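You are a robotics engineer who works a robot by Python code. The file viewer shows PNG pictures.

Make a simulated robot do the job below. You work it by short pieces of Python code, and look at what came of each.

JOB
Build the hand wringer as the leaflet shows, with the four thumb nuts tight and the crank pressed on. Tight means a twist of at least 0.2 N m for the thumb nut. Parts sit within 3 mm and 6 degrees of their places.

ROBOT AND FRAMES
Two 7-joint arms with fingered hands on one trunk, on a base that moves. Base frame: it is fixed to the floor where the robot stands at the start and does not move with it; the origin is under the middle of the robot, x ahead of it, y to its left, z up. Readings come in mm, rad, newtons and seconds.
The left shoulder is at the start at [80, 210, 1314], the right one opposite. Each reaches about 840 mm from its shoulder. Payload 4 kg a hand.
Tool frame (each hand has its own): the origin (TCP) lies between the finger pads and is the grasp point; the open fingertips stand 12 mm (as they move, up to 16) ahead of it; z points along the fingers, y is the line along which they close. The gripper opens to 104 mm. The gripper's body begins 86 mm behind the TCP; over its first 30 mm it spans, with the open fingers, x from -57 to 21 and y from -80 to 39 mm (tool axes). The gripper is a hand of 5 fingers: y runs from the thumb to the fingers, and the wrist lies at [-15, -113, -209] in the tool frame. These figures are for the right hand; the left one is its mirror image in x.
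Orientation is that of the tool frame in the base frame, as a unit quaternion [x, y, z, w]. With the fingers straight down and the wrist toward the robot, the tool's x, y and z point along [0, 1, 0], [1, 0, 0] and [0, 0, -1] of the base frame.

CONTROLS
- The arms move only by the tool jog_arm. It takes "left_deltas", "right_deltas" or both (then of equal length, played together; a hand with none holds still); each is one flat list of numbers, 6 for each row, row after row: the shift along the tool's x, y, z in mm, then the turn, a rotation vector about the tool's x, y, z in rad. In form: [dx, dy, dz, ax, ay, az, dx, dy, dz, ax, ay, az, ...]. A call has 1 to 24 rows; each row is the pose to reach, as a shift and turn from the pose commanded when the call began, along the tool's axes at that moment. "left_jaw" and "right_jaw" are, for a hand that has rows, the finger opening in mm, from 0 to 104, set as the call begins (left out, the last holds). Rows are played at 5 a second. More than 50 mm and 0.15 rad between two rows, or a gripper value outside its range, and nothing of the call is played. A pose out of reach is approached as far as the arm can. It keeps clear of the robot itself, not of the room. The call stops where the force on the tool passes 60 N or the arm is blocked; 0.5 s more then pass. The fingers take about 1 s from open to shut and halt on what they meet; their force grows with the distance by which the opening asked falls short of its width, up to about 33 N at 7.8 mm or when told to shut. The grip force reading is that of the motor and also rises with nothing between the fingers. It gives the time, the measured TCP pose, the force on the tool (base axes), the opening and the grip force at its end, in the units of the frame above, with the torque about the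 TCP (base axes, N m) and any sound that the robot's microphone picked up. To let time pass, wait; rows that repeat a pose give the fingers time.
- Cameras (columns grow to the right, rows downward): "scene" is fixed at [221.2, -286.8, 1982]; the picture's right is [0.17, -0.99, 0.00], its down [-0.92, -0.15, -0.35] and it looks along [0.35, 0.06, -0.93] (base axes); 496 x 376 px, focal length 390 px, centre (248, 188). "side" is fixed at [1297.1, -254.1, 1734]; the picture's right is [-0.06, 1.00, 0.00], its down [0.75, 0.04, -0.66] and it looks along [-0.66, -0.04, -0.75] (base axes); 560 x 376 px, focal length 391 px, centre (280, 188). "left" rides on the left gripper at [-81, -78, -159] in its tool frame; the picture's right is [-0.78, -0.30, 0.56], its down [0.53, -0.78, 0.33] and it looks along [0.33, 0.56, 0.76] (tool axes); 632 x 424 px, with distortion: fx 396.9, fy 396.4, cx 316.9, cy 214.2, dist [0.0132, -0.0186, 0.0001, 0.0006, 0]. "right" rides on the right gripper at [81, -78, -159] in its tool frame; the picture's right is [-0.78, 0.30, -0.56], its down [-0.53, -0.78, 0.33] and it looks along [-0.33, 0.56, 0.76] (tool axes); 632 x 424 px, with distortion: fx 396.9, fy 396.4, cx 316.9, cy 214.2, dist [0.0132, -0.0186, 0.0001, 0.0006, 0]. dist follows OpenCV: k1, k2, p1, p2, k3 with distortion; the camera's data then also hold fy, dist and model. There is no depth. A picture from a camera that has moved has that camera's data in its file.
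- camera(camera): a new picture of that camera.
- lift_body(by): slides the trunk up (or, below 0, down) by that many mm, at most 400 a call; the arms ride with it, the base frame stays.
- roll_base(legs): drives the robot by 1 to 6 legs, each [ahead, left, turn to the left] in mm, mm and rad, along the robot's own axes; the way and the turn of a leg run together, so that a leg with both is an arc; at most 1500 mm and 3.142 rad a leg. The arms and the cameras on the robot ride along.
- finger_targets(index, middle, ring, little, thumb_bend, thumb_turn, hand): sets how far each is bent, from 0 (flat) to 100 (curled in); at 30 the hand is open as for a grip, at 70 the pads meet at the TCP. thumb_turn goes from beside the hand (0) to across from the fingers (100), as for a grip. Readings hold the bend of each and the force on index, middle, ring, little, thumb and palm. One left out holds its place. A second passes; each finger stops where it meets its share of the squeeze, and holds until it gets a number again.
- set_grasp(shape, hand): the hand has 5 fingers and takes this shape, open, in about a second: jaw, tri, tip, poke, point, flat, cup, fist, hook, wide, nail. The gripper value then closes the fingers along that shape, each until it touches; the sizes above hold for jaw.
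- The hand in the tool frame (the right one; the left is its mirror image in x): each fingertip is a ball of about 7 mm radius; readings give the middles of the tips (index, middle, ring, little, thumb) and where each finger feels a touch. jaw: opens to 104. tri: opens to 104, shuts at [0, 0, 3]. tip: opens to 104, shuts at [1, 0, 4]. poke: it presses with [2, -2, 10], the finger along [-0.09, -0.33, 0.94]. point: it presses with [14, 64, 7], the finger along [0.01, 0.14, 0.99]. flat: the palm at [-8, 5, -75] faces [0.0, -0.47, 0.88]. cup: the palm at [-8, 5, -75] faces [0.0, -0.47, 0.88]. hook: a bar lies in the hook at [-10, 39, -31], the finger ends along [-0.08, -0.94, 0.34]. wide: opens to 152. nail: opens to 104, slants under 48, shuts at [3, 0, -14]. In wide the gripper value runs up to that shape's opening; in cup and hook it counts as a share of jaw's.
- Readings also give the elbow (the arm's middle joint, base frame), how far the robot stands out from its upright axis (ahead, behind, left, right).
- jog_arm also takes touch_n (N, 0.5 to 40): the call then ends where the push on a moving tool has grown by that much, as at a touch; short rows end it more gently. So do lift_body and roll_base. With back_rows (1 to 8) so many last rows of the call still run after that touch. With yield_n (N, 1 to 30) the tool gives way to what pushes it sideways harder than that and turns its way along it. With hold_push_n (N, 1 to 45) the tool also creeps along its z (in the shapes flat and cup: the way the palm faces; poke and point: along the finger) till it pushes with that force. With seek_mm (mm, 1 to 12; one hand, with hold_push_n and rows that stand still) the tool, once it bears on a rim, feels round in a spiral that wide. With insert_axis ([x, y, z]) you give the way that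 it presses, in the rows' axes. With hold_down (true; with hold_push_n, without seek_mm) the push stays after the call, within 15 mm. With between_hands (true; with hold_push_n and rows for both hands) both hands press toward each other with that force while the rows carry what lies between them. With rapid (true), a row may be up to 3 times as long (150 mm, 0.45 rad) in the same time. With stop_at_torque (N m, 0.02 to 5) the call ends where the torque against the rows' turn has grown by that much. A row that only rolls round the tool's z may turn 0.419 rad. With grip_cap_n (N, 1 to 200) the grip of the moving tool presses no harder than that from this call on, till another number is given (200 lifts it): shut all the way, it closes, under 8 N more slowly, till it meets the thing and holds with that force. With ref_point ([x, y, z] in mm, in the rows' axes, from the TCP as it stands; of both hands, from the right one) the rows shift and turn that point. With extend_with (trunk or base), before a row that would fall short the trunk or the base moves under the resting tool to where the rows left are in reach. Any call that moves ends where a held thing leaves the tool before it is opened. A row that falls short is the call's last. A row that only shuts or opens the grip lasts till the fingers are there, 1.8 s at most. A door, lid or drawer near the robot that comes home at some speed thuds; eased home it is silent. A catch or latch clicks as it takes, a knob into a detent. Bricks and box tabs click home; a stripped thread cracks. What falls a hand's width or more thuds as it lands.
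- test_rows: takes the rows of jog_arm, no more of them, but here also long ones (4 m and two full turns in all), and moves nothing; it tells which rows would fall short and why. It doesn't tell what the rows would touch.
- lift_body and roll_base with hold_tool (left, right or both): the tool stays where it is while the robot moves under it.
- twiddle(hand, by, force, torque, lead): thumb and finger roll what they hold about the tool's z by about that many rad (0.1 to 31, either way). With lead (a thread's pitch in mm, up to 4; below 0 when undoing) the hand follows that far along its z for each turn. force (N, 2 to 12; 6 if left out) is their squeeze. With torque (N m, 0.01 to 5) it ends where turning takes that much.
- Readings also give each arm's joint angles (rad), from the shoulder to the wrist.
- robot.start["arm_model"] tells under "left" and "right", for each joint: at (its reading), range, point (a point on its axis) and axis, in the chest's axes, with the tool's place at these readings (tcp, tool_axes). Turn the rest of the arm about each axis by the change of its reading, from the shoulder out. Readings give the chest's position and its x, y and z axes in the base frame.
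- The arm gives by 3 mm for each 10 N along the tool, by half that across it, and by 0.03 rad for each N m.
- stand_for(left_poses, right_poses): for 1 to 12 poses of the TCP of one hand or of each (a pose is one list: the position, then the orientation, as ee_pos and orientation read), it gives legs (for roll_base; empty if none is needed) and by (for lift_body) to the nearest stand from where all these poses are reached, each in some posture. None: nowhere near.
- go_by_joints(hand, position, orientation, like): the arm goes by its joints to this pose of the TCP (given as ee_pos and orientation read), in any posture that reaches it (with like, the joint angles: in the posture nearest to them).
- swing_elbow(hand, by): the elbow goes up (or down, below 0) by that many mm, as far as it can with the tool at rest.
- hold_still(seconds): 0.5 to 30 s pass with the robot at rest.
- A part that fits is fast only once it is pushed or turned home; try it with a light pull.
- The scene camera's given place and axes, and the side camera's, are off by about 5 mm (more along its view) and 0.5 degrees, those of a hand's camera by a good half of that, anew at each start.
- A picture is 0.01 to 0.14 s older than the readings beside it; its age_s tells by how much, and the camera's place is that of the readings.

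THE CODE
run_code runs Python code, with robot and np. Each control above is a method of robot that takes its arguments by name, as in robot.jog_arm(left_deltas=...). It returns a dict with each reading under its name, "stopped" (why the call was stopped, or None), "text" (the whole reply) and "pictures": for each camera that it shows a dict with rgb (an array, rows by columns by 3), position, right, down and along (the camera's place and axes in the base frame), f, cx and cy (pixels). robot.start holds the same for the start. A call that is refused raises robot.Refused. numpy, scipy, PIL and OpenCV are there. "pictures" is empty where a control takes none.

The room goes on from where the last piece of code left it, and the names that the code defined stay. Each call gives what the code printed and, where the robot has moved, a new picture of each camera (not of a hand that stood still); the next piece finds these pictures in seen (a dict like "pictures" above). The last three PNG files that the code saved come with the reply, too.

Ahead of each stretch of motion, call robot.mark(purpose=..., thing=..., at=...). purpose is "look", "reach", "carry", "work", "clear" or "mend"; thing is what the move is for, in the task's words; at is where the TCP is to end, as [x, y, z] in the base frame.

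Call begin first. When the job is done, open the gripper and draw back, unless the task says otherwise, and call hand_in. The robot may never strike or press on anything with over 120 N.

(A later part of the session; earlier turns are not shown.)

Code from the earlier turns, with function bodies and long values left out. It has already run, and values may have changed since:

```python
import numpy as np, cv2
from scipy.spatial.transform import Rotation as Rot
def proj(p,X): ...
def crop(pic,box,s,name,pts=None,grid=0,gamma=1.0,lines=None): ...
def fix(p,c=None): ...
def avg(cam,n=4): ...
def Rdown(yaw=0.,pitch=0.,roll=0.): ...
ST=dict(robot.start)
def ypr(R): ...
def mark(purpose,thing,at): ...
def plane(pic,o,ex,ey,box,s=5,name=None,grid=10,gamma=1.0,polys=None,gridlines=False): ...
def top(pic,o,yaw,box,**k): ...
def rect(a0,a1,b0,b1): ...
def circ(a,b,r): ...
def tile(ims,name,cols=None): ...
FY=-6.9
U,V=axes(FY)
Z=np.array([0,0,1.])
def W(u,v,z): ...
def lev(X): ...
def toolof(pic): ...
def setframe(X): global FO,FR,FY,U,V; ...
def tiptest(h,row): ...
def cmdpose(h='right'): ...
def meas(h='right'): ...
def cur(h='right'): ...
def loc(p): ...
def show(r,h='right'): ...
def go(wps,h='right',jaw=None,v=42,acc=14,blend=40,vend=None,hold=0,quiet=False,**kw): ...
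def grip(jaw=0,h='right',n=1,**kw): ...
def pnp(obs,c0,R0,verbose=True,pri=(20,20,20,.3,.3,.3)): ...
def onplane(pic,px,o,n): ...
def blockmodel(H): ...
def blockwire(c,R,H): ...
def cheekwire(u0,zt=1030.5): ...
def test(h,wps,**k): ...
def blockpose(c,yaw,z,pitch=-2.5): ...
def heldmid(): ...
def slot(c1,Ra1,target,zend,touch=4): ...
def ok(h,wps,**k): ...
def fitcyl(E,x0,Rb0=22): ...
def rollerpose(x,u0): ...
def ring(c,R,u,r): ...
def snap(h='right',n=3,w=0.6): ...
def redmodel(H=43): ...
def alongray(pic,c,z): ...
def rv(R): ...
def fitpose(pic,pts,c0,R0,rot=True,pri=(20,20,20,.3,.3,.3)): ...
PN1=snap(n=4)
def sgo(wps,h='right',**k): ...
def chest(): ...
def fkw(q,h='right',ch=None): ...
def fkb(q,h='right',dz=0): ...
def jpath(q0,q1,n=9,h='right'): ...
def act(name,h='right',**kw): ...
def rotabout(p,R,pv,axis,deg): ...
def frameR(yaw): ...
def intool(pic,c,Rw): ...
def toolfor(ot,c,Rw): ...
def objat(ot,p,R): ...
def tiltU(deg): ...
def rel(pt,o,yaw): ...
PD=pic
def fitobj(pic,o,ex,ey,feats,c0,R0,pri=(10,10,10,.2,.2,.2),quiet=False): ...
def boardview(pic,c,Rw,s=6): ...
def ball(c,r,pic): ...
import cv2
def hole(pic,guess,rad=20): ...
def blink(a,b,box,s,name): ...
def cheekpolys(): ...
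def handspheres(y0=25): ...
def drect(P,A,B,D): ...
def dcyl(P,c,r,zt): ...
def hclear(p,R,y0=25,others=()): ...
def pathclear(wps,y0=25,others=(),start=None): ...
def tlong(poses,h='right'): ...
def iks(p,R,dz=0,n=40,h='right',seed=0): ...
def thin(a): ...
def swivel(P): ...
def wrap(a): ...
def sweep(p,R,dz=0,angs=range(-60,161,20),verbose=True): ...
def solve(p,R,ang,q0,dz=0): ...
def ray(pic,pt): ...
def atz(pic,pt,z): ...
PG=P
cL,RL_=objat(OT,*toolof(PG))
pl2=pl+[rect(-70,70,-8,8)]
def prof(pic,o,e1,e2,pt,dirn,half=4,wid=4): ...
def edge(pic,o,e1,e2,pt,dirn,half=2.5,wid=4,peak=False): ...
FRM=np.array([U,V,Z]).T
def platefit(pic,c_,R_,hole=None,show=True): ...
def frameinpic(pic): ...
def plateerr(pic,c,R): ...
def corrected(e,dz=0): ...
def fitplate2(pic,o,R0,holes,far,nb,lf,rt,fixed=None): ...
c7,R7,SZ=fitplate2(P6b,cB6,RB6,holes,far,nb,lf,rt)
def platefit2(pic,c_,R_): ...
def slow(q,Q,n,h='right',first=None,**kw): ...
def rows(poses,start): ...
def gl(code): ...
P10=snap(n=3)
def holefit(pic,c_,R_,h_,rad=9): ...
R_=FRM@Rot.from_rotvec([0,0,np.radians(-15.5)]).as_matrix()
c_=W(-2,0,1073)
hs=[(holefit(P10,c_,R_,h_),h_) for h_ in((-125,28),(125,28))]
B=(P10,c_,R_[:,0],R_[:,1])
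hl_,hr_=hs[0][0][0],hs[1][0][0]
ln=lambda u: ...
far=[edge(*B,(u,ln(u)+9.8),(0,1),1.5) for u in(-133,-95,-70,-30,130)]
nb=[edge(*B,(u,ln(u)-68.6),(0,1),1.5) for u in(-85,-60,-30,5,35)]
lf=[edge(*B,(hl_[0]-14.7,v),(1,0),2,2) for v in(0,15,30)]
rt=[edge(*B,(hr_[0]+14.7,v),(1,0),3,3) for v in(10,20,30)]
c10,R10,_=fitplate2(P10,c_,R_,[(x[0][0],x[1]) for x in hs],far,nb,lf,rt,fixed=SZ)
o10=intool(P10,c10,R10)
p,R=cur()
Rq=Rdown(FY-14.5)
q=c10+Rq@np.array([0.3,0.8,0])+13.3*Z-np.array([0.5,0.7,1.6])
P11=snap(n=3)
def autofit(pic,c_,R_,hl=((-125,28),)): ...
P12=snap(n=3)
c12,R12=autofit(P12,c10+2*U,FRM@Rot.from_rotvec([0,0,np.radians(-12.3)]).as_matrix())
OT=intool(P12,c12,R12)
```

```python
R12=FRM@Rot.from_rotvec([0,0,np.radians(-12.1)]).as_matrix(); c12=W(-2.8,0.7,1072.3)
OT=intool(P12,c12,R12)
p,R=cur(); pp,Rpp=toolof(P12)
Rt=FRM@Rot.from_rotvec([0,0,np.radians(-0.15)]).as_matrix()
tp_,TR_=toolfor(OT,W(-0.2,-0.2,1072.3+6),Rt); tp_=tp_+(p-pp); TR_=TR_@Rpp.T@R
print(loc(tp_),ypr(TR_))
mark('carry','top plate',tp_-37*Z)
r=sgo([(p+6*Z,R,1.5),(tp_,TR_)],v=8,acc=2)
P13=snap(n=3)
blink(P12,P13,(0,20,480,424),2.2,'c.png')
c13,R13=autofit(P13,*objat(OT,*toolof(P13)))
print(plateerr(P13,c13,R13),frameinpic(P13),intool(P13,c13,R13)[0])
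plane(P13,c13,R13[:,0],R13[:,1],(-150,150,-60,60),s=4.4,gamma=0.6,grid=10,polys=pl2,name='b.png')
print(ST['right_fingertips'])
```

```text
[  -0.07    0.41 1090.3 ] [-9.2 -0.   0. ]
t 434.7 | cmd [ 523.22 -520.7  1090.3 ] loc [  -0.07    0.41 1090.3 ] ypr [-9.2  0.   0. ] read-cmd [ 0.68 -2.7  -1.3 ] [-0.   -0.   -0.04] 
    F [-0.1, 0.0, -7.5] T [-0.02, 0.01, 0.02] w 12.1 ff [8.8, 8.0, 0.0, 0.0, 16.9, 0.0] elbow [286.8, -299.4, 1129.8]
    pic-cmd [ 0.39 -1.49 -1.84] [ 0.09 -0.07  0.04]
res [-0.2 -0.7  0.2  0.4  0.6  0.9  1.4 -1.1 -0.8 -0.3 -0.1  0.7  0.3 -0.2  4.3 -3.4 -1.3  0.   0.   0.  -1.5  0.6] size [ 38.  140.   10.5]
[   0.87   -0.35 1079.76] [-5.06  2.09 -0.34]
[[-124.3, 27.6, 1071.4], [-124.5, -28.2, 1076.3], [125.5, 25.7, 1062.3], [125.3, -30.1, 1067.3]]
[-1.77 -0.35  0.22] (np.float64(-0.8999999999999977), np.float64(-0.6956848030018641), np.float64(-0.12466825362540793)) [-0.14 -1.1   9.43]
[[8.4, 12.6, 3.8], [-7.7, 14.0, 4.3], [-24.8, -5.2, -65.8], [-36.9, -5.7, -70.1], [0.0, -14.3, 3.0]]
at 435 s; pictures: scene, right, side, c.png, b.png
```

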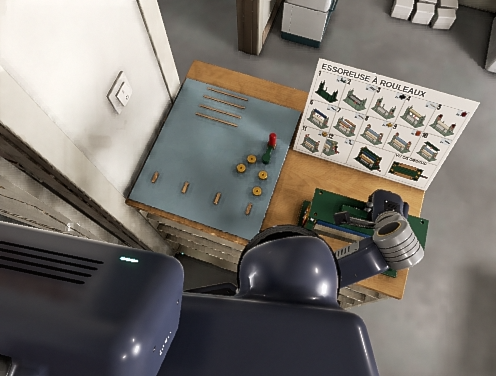

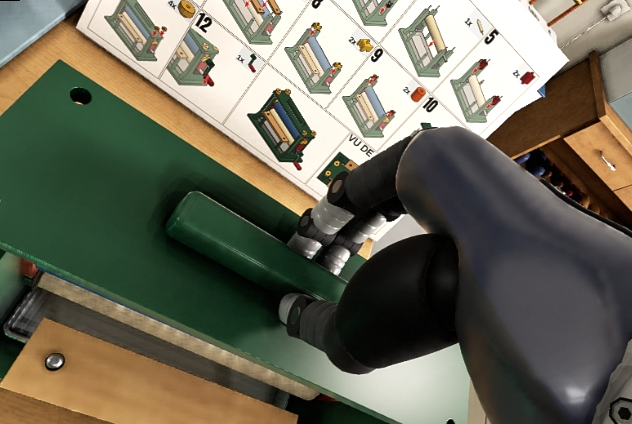

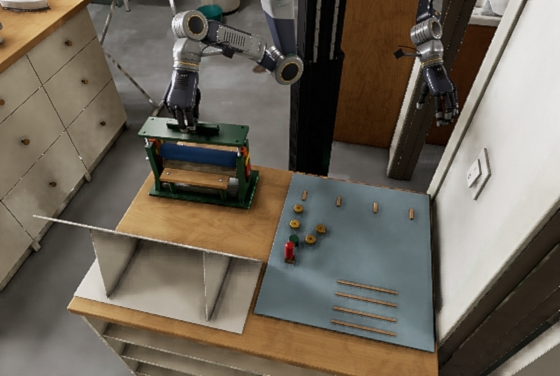

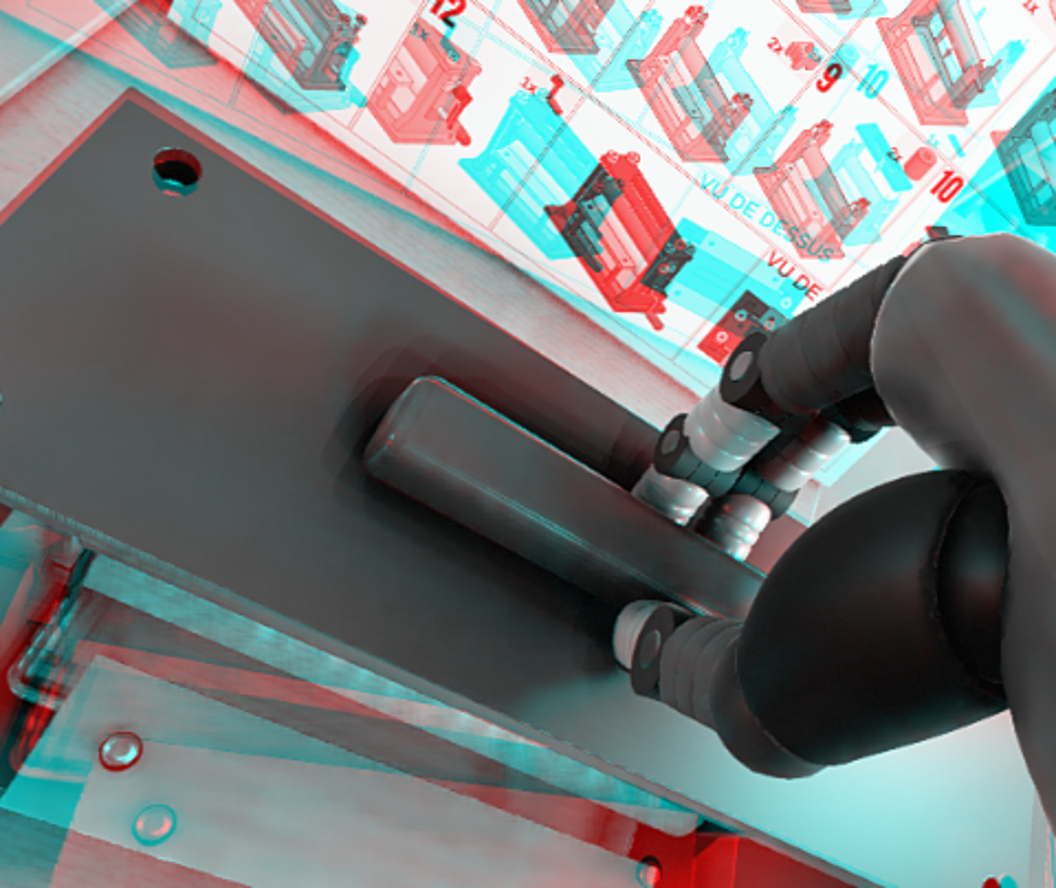

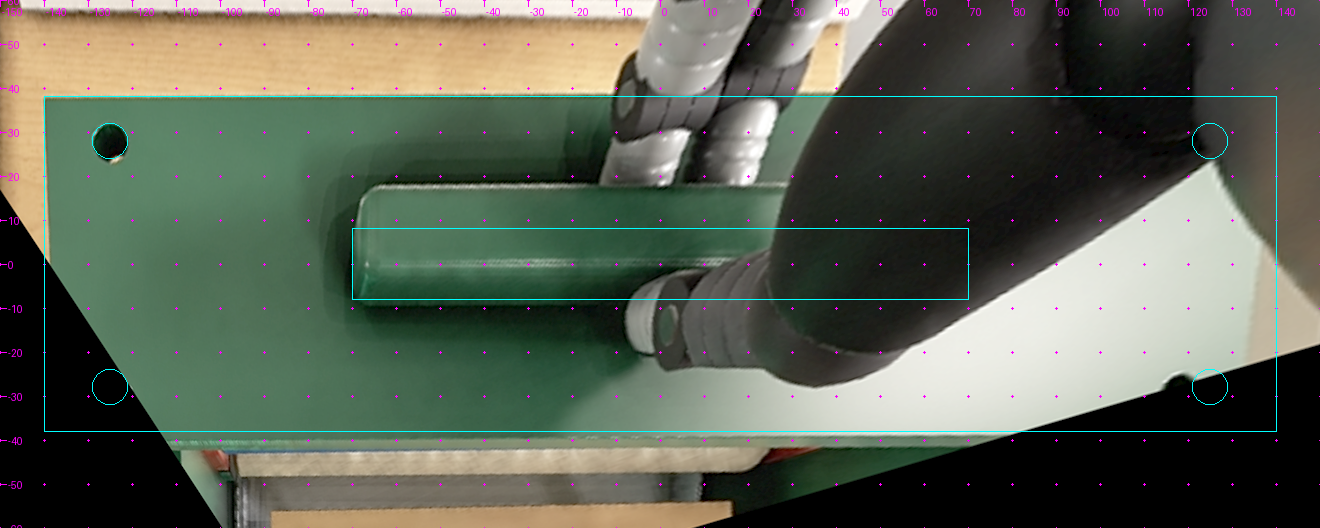

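```python
def autofit(pic,c_,R_,hl=((-125,28),)):
    hs=[(holefit(pic,c_,R_,h_)[0],h_) for h_ in hl]
    B=(pic,c_,R_[:,0],R_[:,1]); h0=np.array(hs[0][0])
    f0=edge(*B,(-105,h0[1]+9.8),(0,1),2)[1]; f1=edge(*B,(-70,f0),(0,1),2.5)[1]; k=(f1-f0)/35
    far=[edge(*B,(u,f0+k*(u+105)),(0,1),1.5) for u in(-135,-105,-70,-30)]
    sl=np.polyfit([x[0] for x in far],[x[1] for x in far],1)
    nb=[edge(*B,(u,np.polyval(sl,u)-78.6),(0,1),1.4) for u in(-90,-60,-20,20,50)]
    lf=[edge(*B,(h0[0]-14.7-sl[0]*(v-28),v),(1,0),1.5,2) for v in(8,18,30)]
    rt=[edge(*B,(h0[0]+264.7,v),(1,0),5,2) for v in(-17,-12,-7)]
    print(np.array(far).round(1).tolist(),np.array(nb).round(1).tolist(),np.array(lf).round(1).tolist(),np.array(rt).round(1).tolist(),hs)
    return fitplate2(pic,c_,R_,hs,far,nb,lf,rt,fixed=SZ)[:2]
c12,R12=autofit(P12,c12,R12)
OT=intool(P12,c12,R12)
c13,R13=autofit(P13,*objat(OT,*toolof(P13)))
c13,R13=autofit(P13,c13,R13)
print(plateerr(P13,c13,R13),frameinpic(P13),intool(P13,c13,R13)[0],OT[0])
plane(P13,c13,R13[:,0],R13[:,1],(-150,150,-60,60),s=4.4,gamma=0.6,grid=10,polys=pl2,name='b.png')
top(P13,W(0,0,958),FY,(-150,130,-90,-10),s=4.6,gamma=0.6,grid=10,name='c.png',polys=[rect(-93,93,-77.7,-37.7),circ(-75,-57.7,4)])
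top(P13,W(-125,0,1030.5),FY,(-10,20,-45,-20),s=26,gamma=0.6,grid=2,polys=cheekpolys()+[circ(0,-28,3)],name='a.png')
```

```text
[[-135.0, 38.4], [-105.0, 38.5], [-70.0, 38.7], [-30.0, 38.8]] [[-90.0, -40.4], [-60.0, -40.2], [-20.0, -40.0], [20.0, -39.8], [50.0, -39.6]] [[-140.1, 8.0], [-140.2, 18.0], [-140.4, 30.0]] [[142.2, -17.0], [141.8, -12.0], [140.9, -7.0]] [((np.float64(-125.34674827850041), np.float64(28.51660290742154)), (-125, 28))]
res [-0.  -0.1  0.   0.   0.1  0.1  0.   0.1 -0.  -0.1 -0.1  0.1  0.  -0.1  0.5  0.2 -0.7  0.   0.   0.  -0.1  0.2] size [ 38.  140.   10.5]
[  -2.25    0.48 1074.24] [ -0.44   0.51 -11.65]
[[-119.1, 53.1, 1064.5], [-130.4, -1.8, 1065.0], [125.7, 2.6, 1062.5], [114.4, -52.3, 1063.0]]
[[-135.0, 40.5], [-105.0, 39.8], [-70.0, 38.9], [-30.0, 37.9]] [[-90.0, -40.3], [-60.0, -40.4], [-20.0, -40.6], [20.0, -41.0], [50.0, -41.6]] [[-141.0, 8.0], [-141.1, 18.0], [-141.1, 30.0]] [[137.2, -17.0], [143.2, -12.0], [140.1, -7.0]] [((np.float64(-125.91742031134176), np.float64(30.341586360266824)), (-125, 28))]
res [ 0.2  0.5  0.3  0.  -0.4 -0.8 -0.6 -0.2  0.2  0.4  0.3 -0.  -0.1 -0.2 -2.7  3.  -0.4  0.   0.   0.   0.4  0.1] size [ 38.  140.   10.5]
[   0.46   -1.4  1080.01] [ 1.36  0.45 -0.57]
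[[-124.3, 28.1, 1071.2], [-124.9, -27.9, 1069.9], [125.6, 25.6, 1069.2], [125.1, -30.4, 1067.8]]
[[-135.0, 38.1], [-105.0, 37.8], [-70.0, 37.4], [-30.0, 37.0]] [[-90.0, -40.5], [-60.0, -40.2], [-20.0, -42.0], [20.0, -43.1], [50.0, -43.2]] [[-139.7, 8.0], [-139.8, 18.0], [-139.8, 30.0]] [[142.3, -17.0], [143.9, -12.0], [141.6, -7.0]] [((np.float64(-124.85448916408671), np.float64(28.313777089783247)), (-125, 28))]
res [ 0.  -0.1 -0.2  0.   0.2  0.4 -0.2  0.7 -0.3 -0.5  0.   0.4  0.  -0.3 -0.3  1.2 -1.1  0.   0.   0.   0.3 -0. ] size [ 38.  140.   10.5]
[  -0.04   -3.96 1081.43] [ 0.93 -0.02 -1.86]
[[-124.1, 28.2, 1071.4], [-125.9, -27.7, 1070.5], [125.8, 20.1, 1071.4], [124.0, -35.8, 1070.5]]
[-0.86  3.26  1.73] (np.float64(-0.8999999999999977), np.float64(-0.6956848030018641), np.float64(-0.12466825362540793)) [ 0.61 -4.74  7.77] [-0.7  -0.93 10.49]
at 435 s; pictures: b.png, c.png, a.png
```

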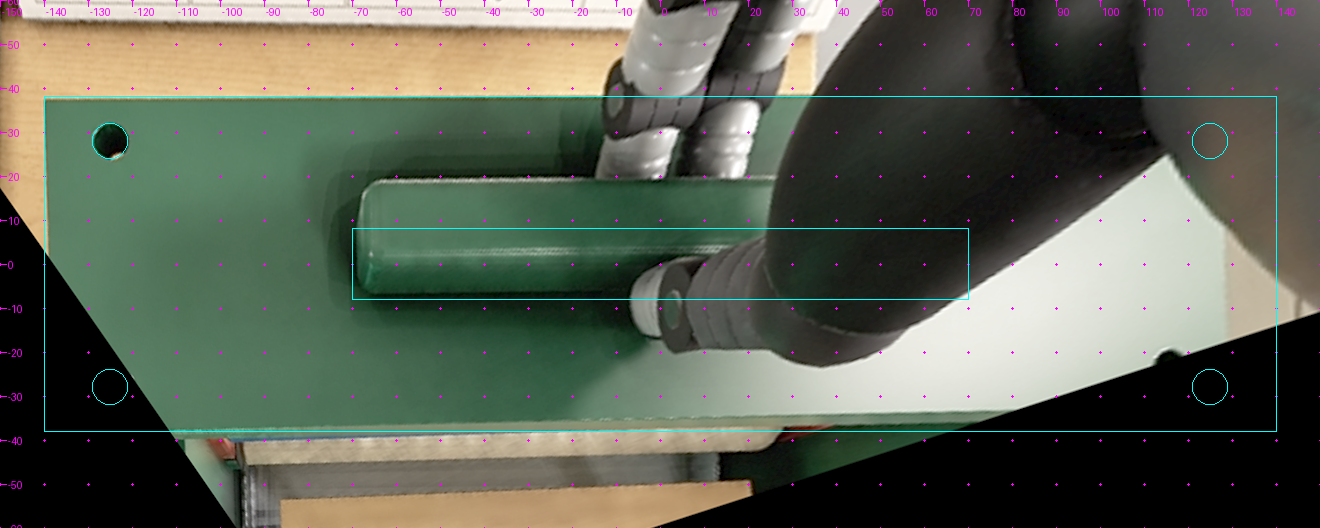

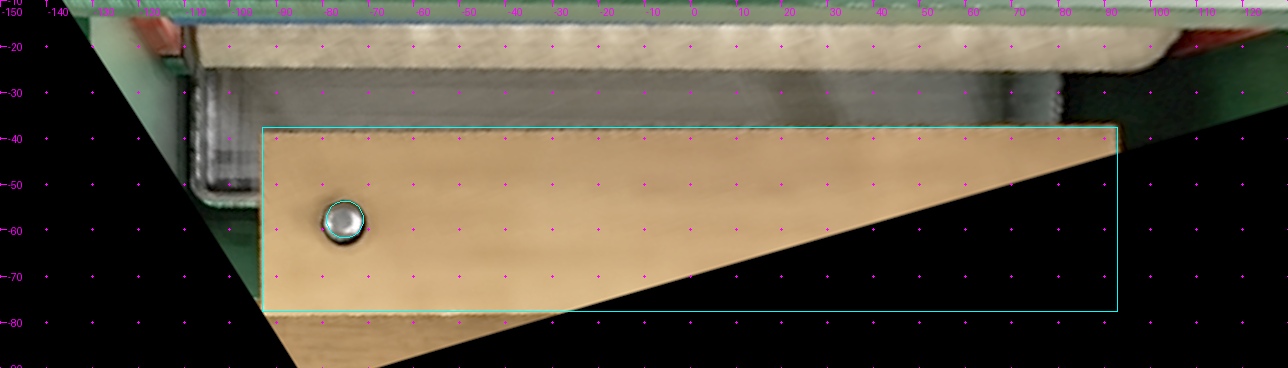

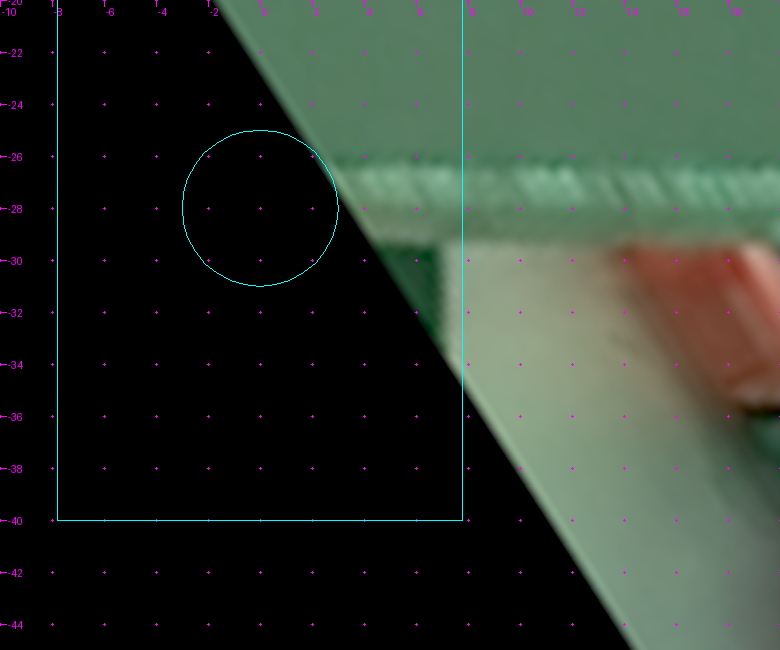

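```python
c_=W(0,0,1076); R_=FRM.copy()
plane(P13,c_,U,V,(-150,150,-60,60),s=4.4,gamma=0.6,grid=10,polys=pl2,name='b.png')
ims=[plane(P13,c_,U,V,bx,s=11,gamma=0.6,grid=5,polys=pl2) for bx in ((-145,-115,15,45),(-125,-95,-50,-20),(15,45,-50,-20),(112,142,-32,-2))]
tile(ims,'a.png')
```

```text
at 435 s; pictures: b.png, a.png
```

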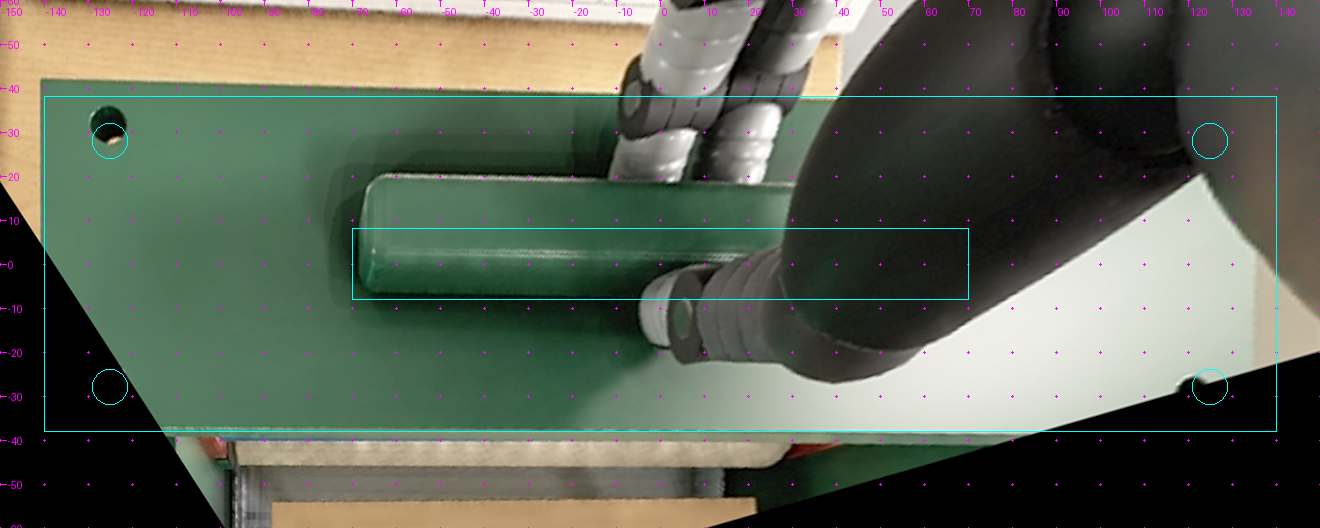

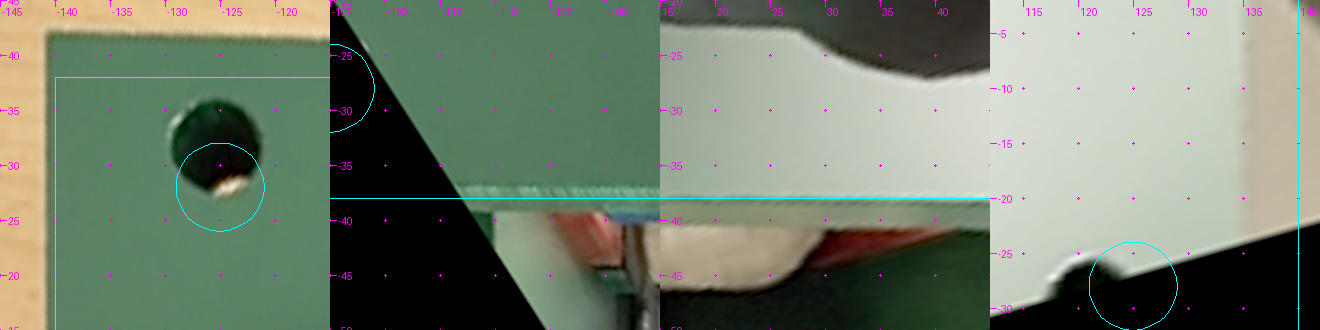

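```python
B=(P13,c_,U,V)
far=[edge(*B,(u,42-(u+135)*0.025),(0,1),1.2) for u in(-135,-105,-70,-30)]
nb=[edge(*B,(u,-39.3-(u+100)*0.0115),(0,1),0.8) for u in(-104,-80,-50,-20,10,38)]
lf=[edge(*B,(-140.8,v),(1,0),1.2,2) for v in(10,22,36)]
rt=[edge(*B,(135,v),(1,0),2,2) for v in(-18,-12,-6,0)]
h1=holefit(P13,c_,FRM,(-125,32))
print(np.array(far).round(1).tolist(),np.array(nb).round(1).tolist(),np.array(lf).round(1).tolist(),np.array(rt).round(1).tolist(),h1)
c13,R13,_=fitplate2(P13,c_,FRM,[(h1[0],(-125,28)),((121.0,-29.4),(125,-28))],far,nb,lf,rt,fixed=SZ)
print(plateerr(P13,c13,R13),frameinpic(P13),intool(P13,c13,R13)[0])
plane(P13,c13,R13[:,0],R13[:,1],(-150,150,-60,60),s=4.4,gamma=0.6,grid=10,polys=pl2,name='b.png')
print(loc(fix(P13)['position']))
```

```text
[[-135.0, 42.1], [-105.0, 41.4], [-70.0, 40.5], [-30.0, 39.4]] [[-104.0, -39.2], [-80.0, -40.0], [-50.0, -40.2], [-20.0, -40.2], [10.0, -40.4], [38.0, -40.7]] [[-141.0, 10.0], [-141.1, 22.0], [-141.1, 36.0]] [[134.3, -18.0], [134.4, -12.0], [134.5, -6.0], [135.0, 0.0]] ((np.float64(-125.62561924982312), np.float64(31.73234253361639)), np.float64(8.483130263554333))
res [-0.   0.1  0.2  0.1 -0.1 -0.   0.1  0.1  0.4 -0.3 -0.2 -0.   0.  -0.1  0.  -0.   0.  -0.3 -0.2 -0.2  0.3  0.   0.   0.   0.1  0.7] size [ 38.  140.   10.5]
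[   1.12   -0.46 1077.26] [0.48 2.46 0.08]
[[-124.3, 27.4, 1072.4], [-124.2, -28.6, 1071.9], [125.5, 27.8, 1061.6], [125.6, -28.2, 1061.2]]
[-2.02 -0.24 -0.21] (np.float64(-0.8999999999999977), np.float64(-0.6956848030018641), np.float64(-0.12466825362540793)) [-0.4  -1.2  11.94]
[ -80.84  -76.15 1245.97]
at 435 s; pictures: b.png
```

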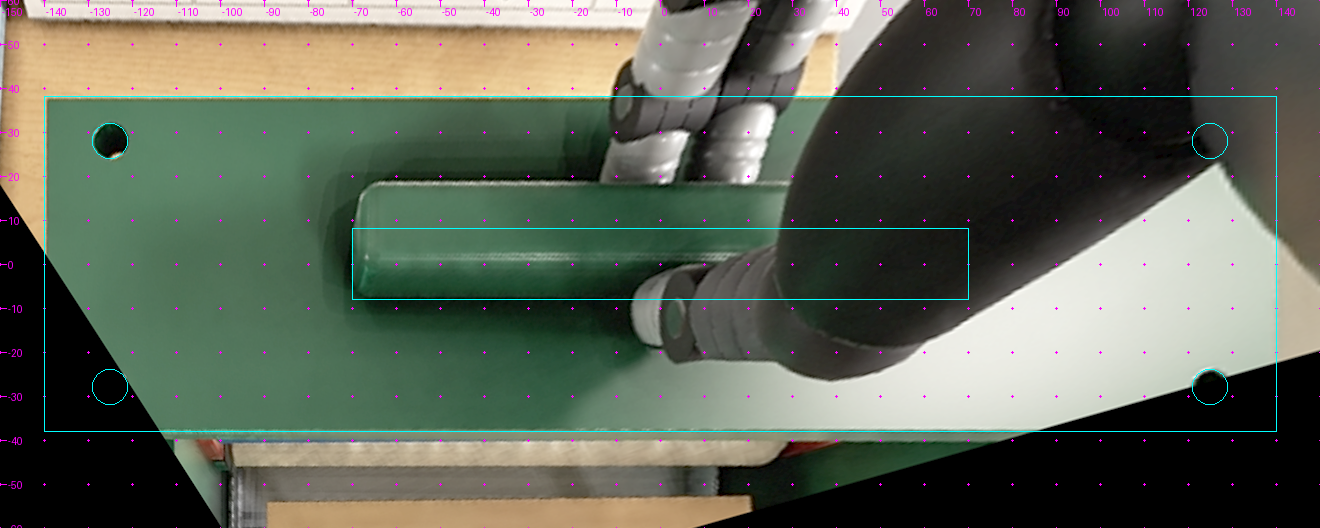

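```python
OT=intool(P13,c13,R13)
p,R=cur()
dR=Rot.from_rotvec(np.radians(-0.23*Z-1.2*V-0.3*U)).as_matrix()
piv=p-22*Z
p1=piv+dR@(p-piv)-1.55*U-0.3*V
r=sgo([(p1,dR@R,0.3),(p1-10*Z,dR@R)],v=2.5,acc=1.5,hold=2)
print(ST['right_mean force'],ST['right_fingertips'])
P14=snap(n=3)
blink(P13,P14,(0,20,480,424),2.2,'c.png')
c_,R_=objat(OT,*toolof(P14))
plane(P14,c_,R_[:,0],R_[:,1],(-150,150,-60,60),s=4.4,gamma=0.6,grid=10,polys=pl2,name='b.png')
```

```text
t 437.4 | cmd [ 523.27 -518.68 1080.3 ] loc [  -2.08    0.23 1080.3 ] ypr [-9.4  0.2 -1.2] read-cmd [-0.57  0.48  0.5 ] [ 0.29 -0.12  0.19] 
    F [-0.6, -1.5, -7.7] T [-0.03, -0.03, 0.01] w 11.9 ff [8.9, 8.1, 0.1, 0.0, 17.3, 0.0] elbow [297.9, -283.3, 1134.4]
[-0.23, -0.35, -8.15] [[8.4, 12.6, 3.8], [-7.7, 14.0, 4.3], [-25.4, -3.8, -65.1], [-36.9, -5.7, -70.1], [0.5, -13.8, 2.7]]
    pic-cmd [-0.8  -0.56  0.13] [ 0.39 -0.12  0.29]
at 437 s; pictures: scene, right, side, c.png, b.png
```

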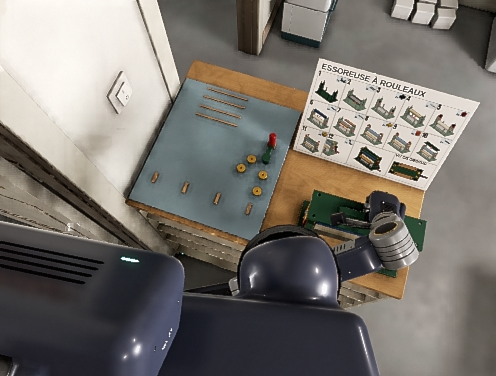

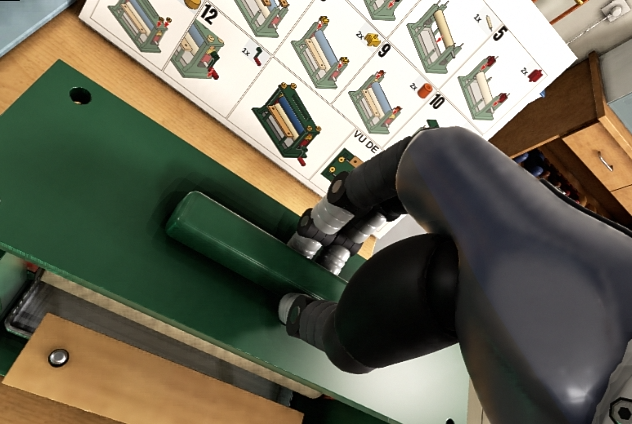

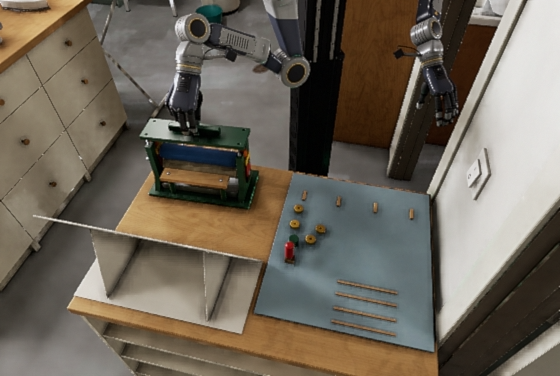

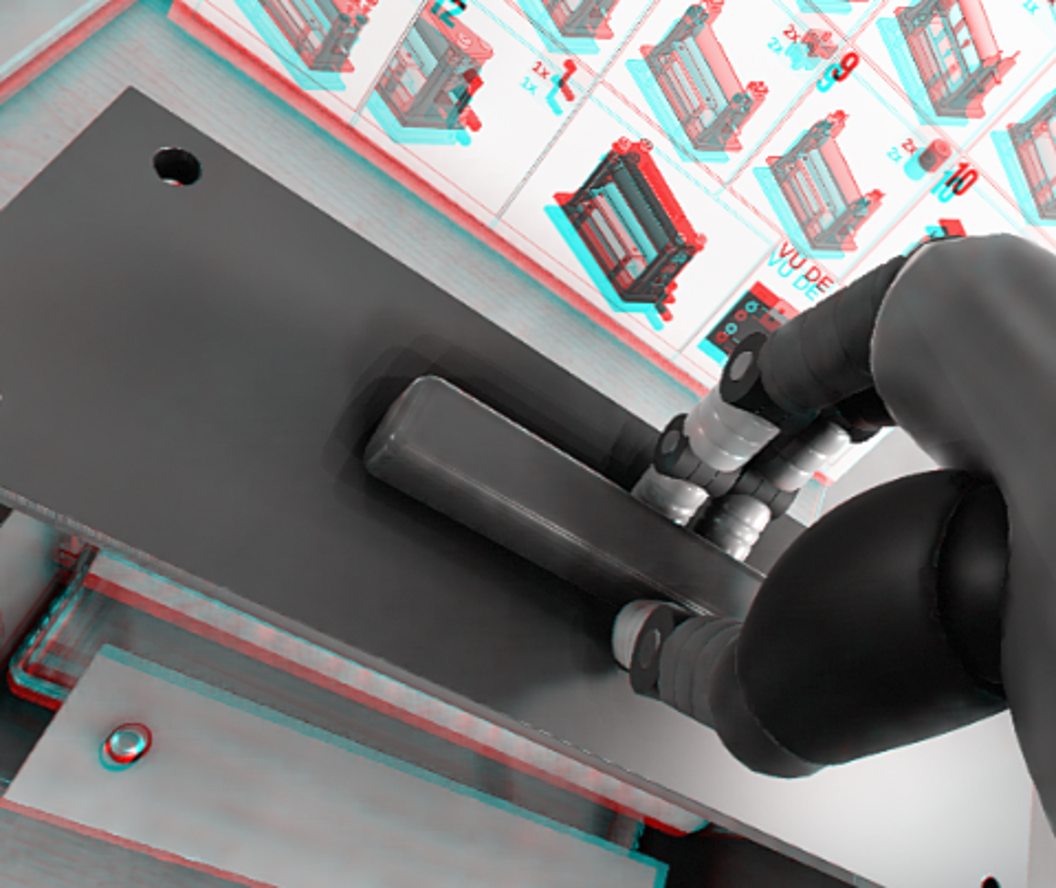

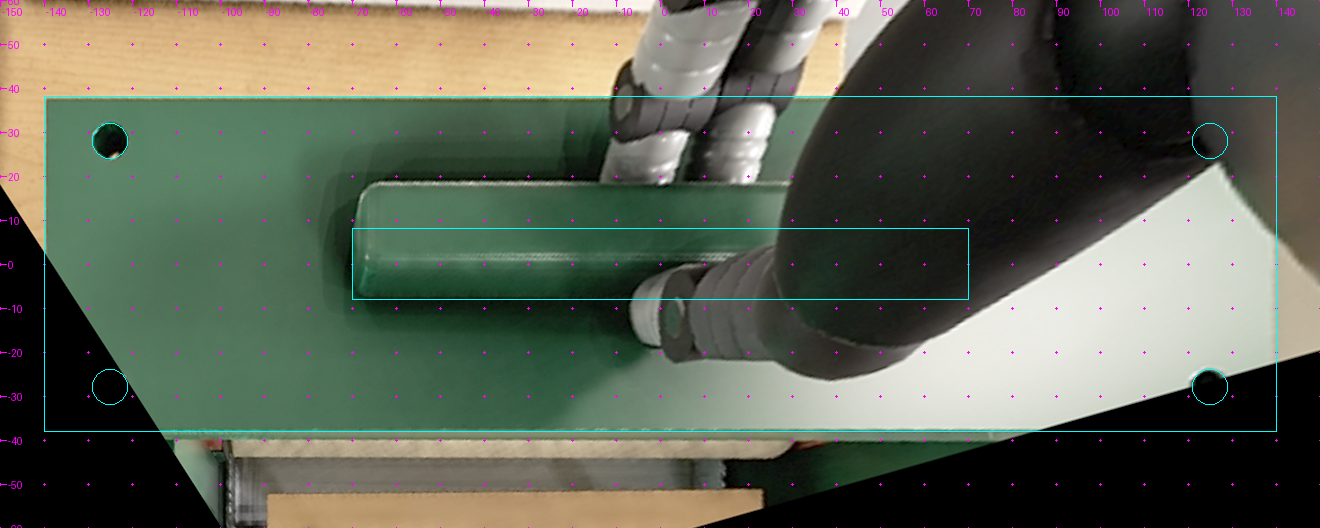

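```python
p,R=cur()
dR=Rot.from_rotvec(np.radians(-1.0*V)).as_matrix()
piv=p-22*Z
p1=piv+dR@(p-piv)
r=sgo([(p1-6*Z,dR@R,2),(p1-30*Z,dR@R)],v=4,acc=2,touch_n=7.5)
P15=snap(n=3)
blink(P14,P15,(0,20,480,424),2.2,'c.png')
c_,R_=objat(OT,*toolof(P15)); print(loc(c_))
plane(P15,c_,R_[:,0],R_[:,1],(-150,150,-60,60),s=4.4,gamma=0.6,grid=10,polys=pl2,name='b.png')
crop(avg('side',3),(130,105,280,185),8,'a.png',gamma=0.7)
```

```text
t 439.9 | cmd [ 523.45 -518.12 1054.69] loc [  -2.66    0.34 1054.69] ypr [-9.4  0.2 -2.2] read-cmd [-0.75  0.73 -0.49] [ 0.15 -0.03  0.02] 
    F [0.3, -3.1, -6.1] T [0.0, -0.01, 0.03] w 11.4 ff [8.9, 9.5, 0.0, 0.0, 17.1, 0.0] elbow [316.1, -249.6, 1139.8]
   > stopped in row 9 (right hand): the force on the tool changed by as much as was asked; the commanded pose now lies on the row's line, as far along as the tool got
    pic-cmd [0.03 0.01 1.15] [ 0.3  -0.1   0.15]
[  -1.9    -0.92 1043.47]
at 440 s; pictures: scene, right, side, c.png, b.png, a.png
```

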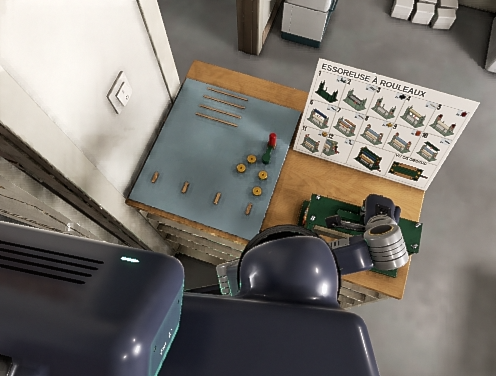

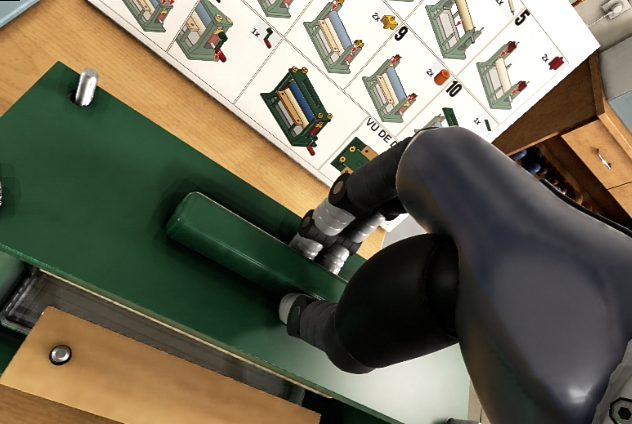

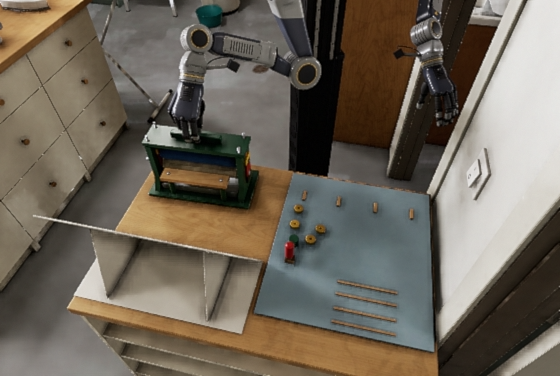

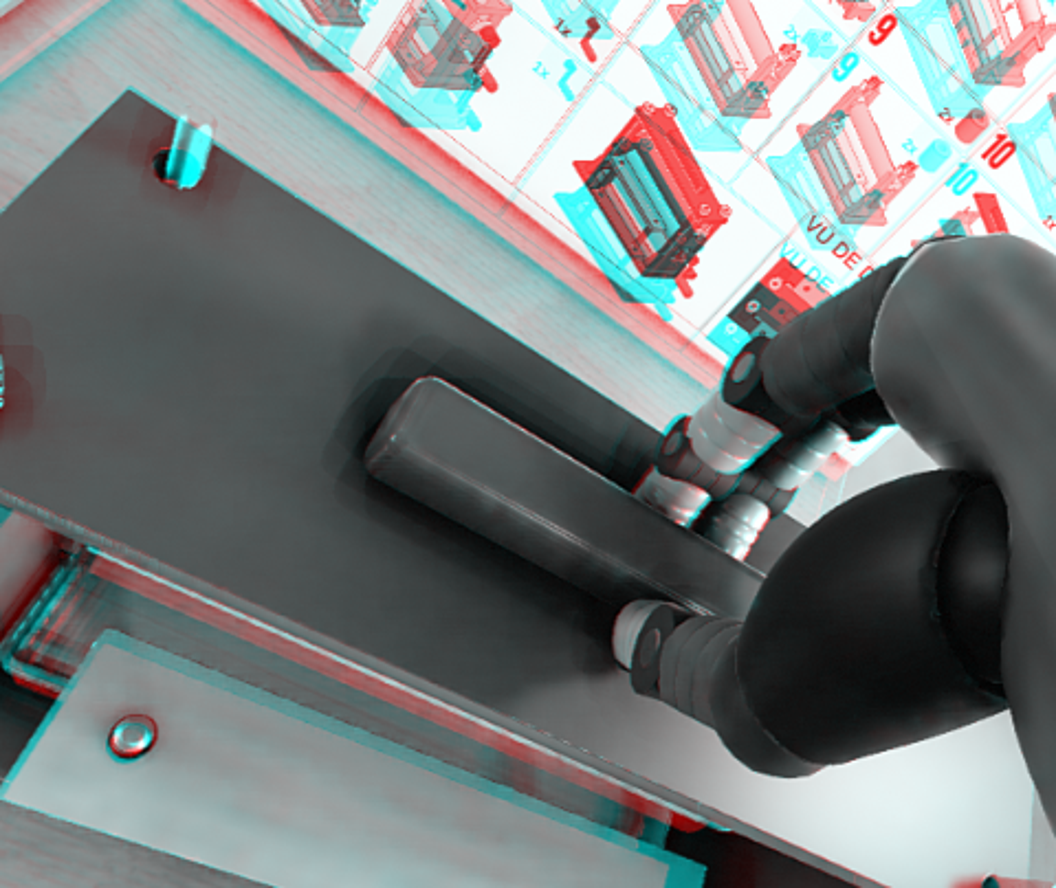

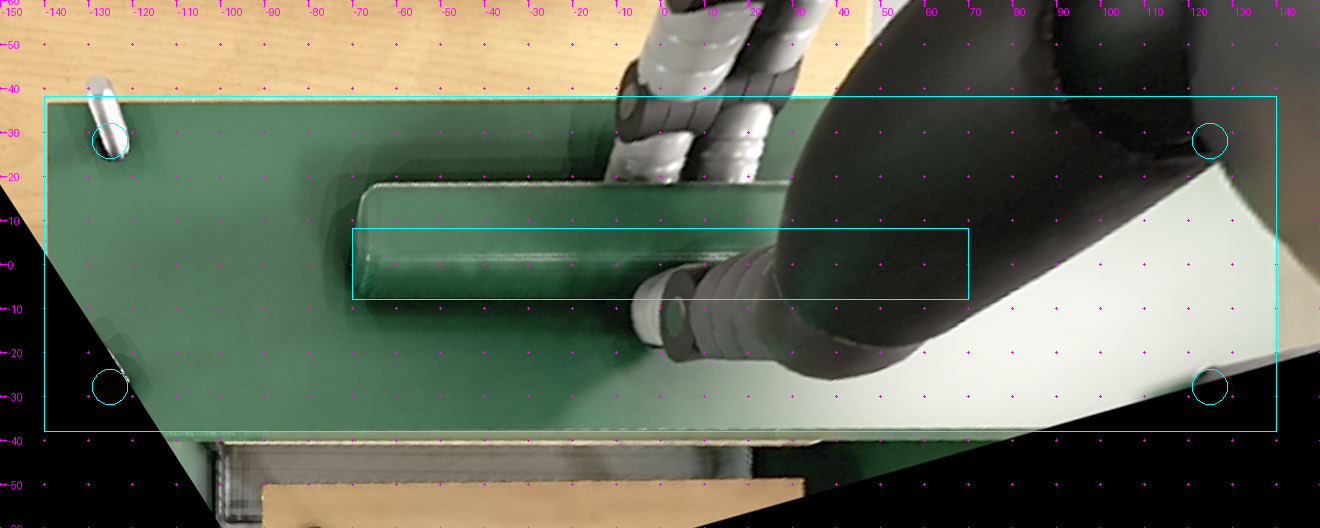

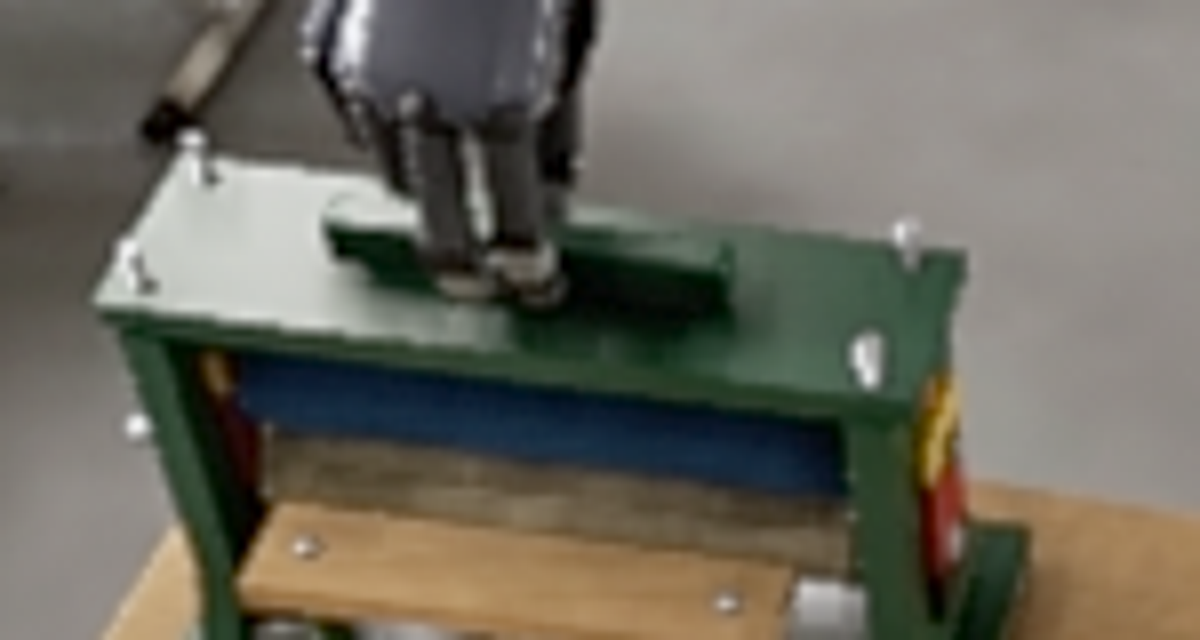

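```python
p,R=cur()
mark('clear','top plate',p+55*Z)
r=sgo([(p-1.5*Z,R)],v=2,acc=2,jaw=36,hold=2)
P16=snap(n=3)
top(P16,W(0,0,1042),FY,(-150,150,-60,60),s=4.4,gamma=0.6,grid=10,polys=pl2,name='b.png')
NUT=[np.array([*x,887.]) for x in [(716.2,-204.3),(681.0,-178.0),(669.6,-247.1),(615.4,-237.8)]]
ims=[]
for pic in (PD,PN1):
    for n_ in NUT: ims.append(top(pic,n_,-9.5,(-20,20,-24,16),s=8,gamma=0.7,grid=5,polys=[circ(0,0,13),circ(0,0,3.25)]))
tile(ims,'a.png',cols=4)
```

```text
t 441.5 | cmd [ 523.45 -518.12 1053.19] loc [  -2.66    0.34 1053.19] ypr [-9.4  0.2 -2.2] read-cmd [0.25 1.02 0.31] [ 0.07  0.06 -0.07] 
    F [0.6, -0.7, 0.4] T [0.01, -0.02, 0.0] w 37.8 ff [0.1, 0.1, 0.0, 0.0, 0.0, 0.1] elbow [321.1, -247.7, 1138.0]
    pic-cmd [0.69 0.4  1.04] [ 0.28 -0.17  0.09]
at 442 s; pictures: scene, right, side, b.png, a.png
```

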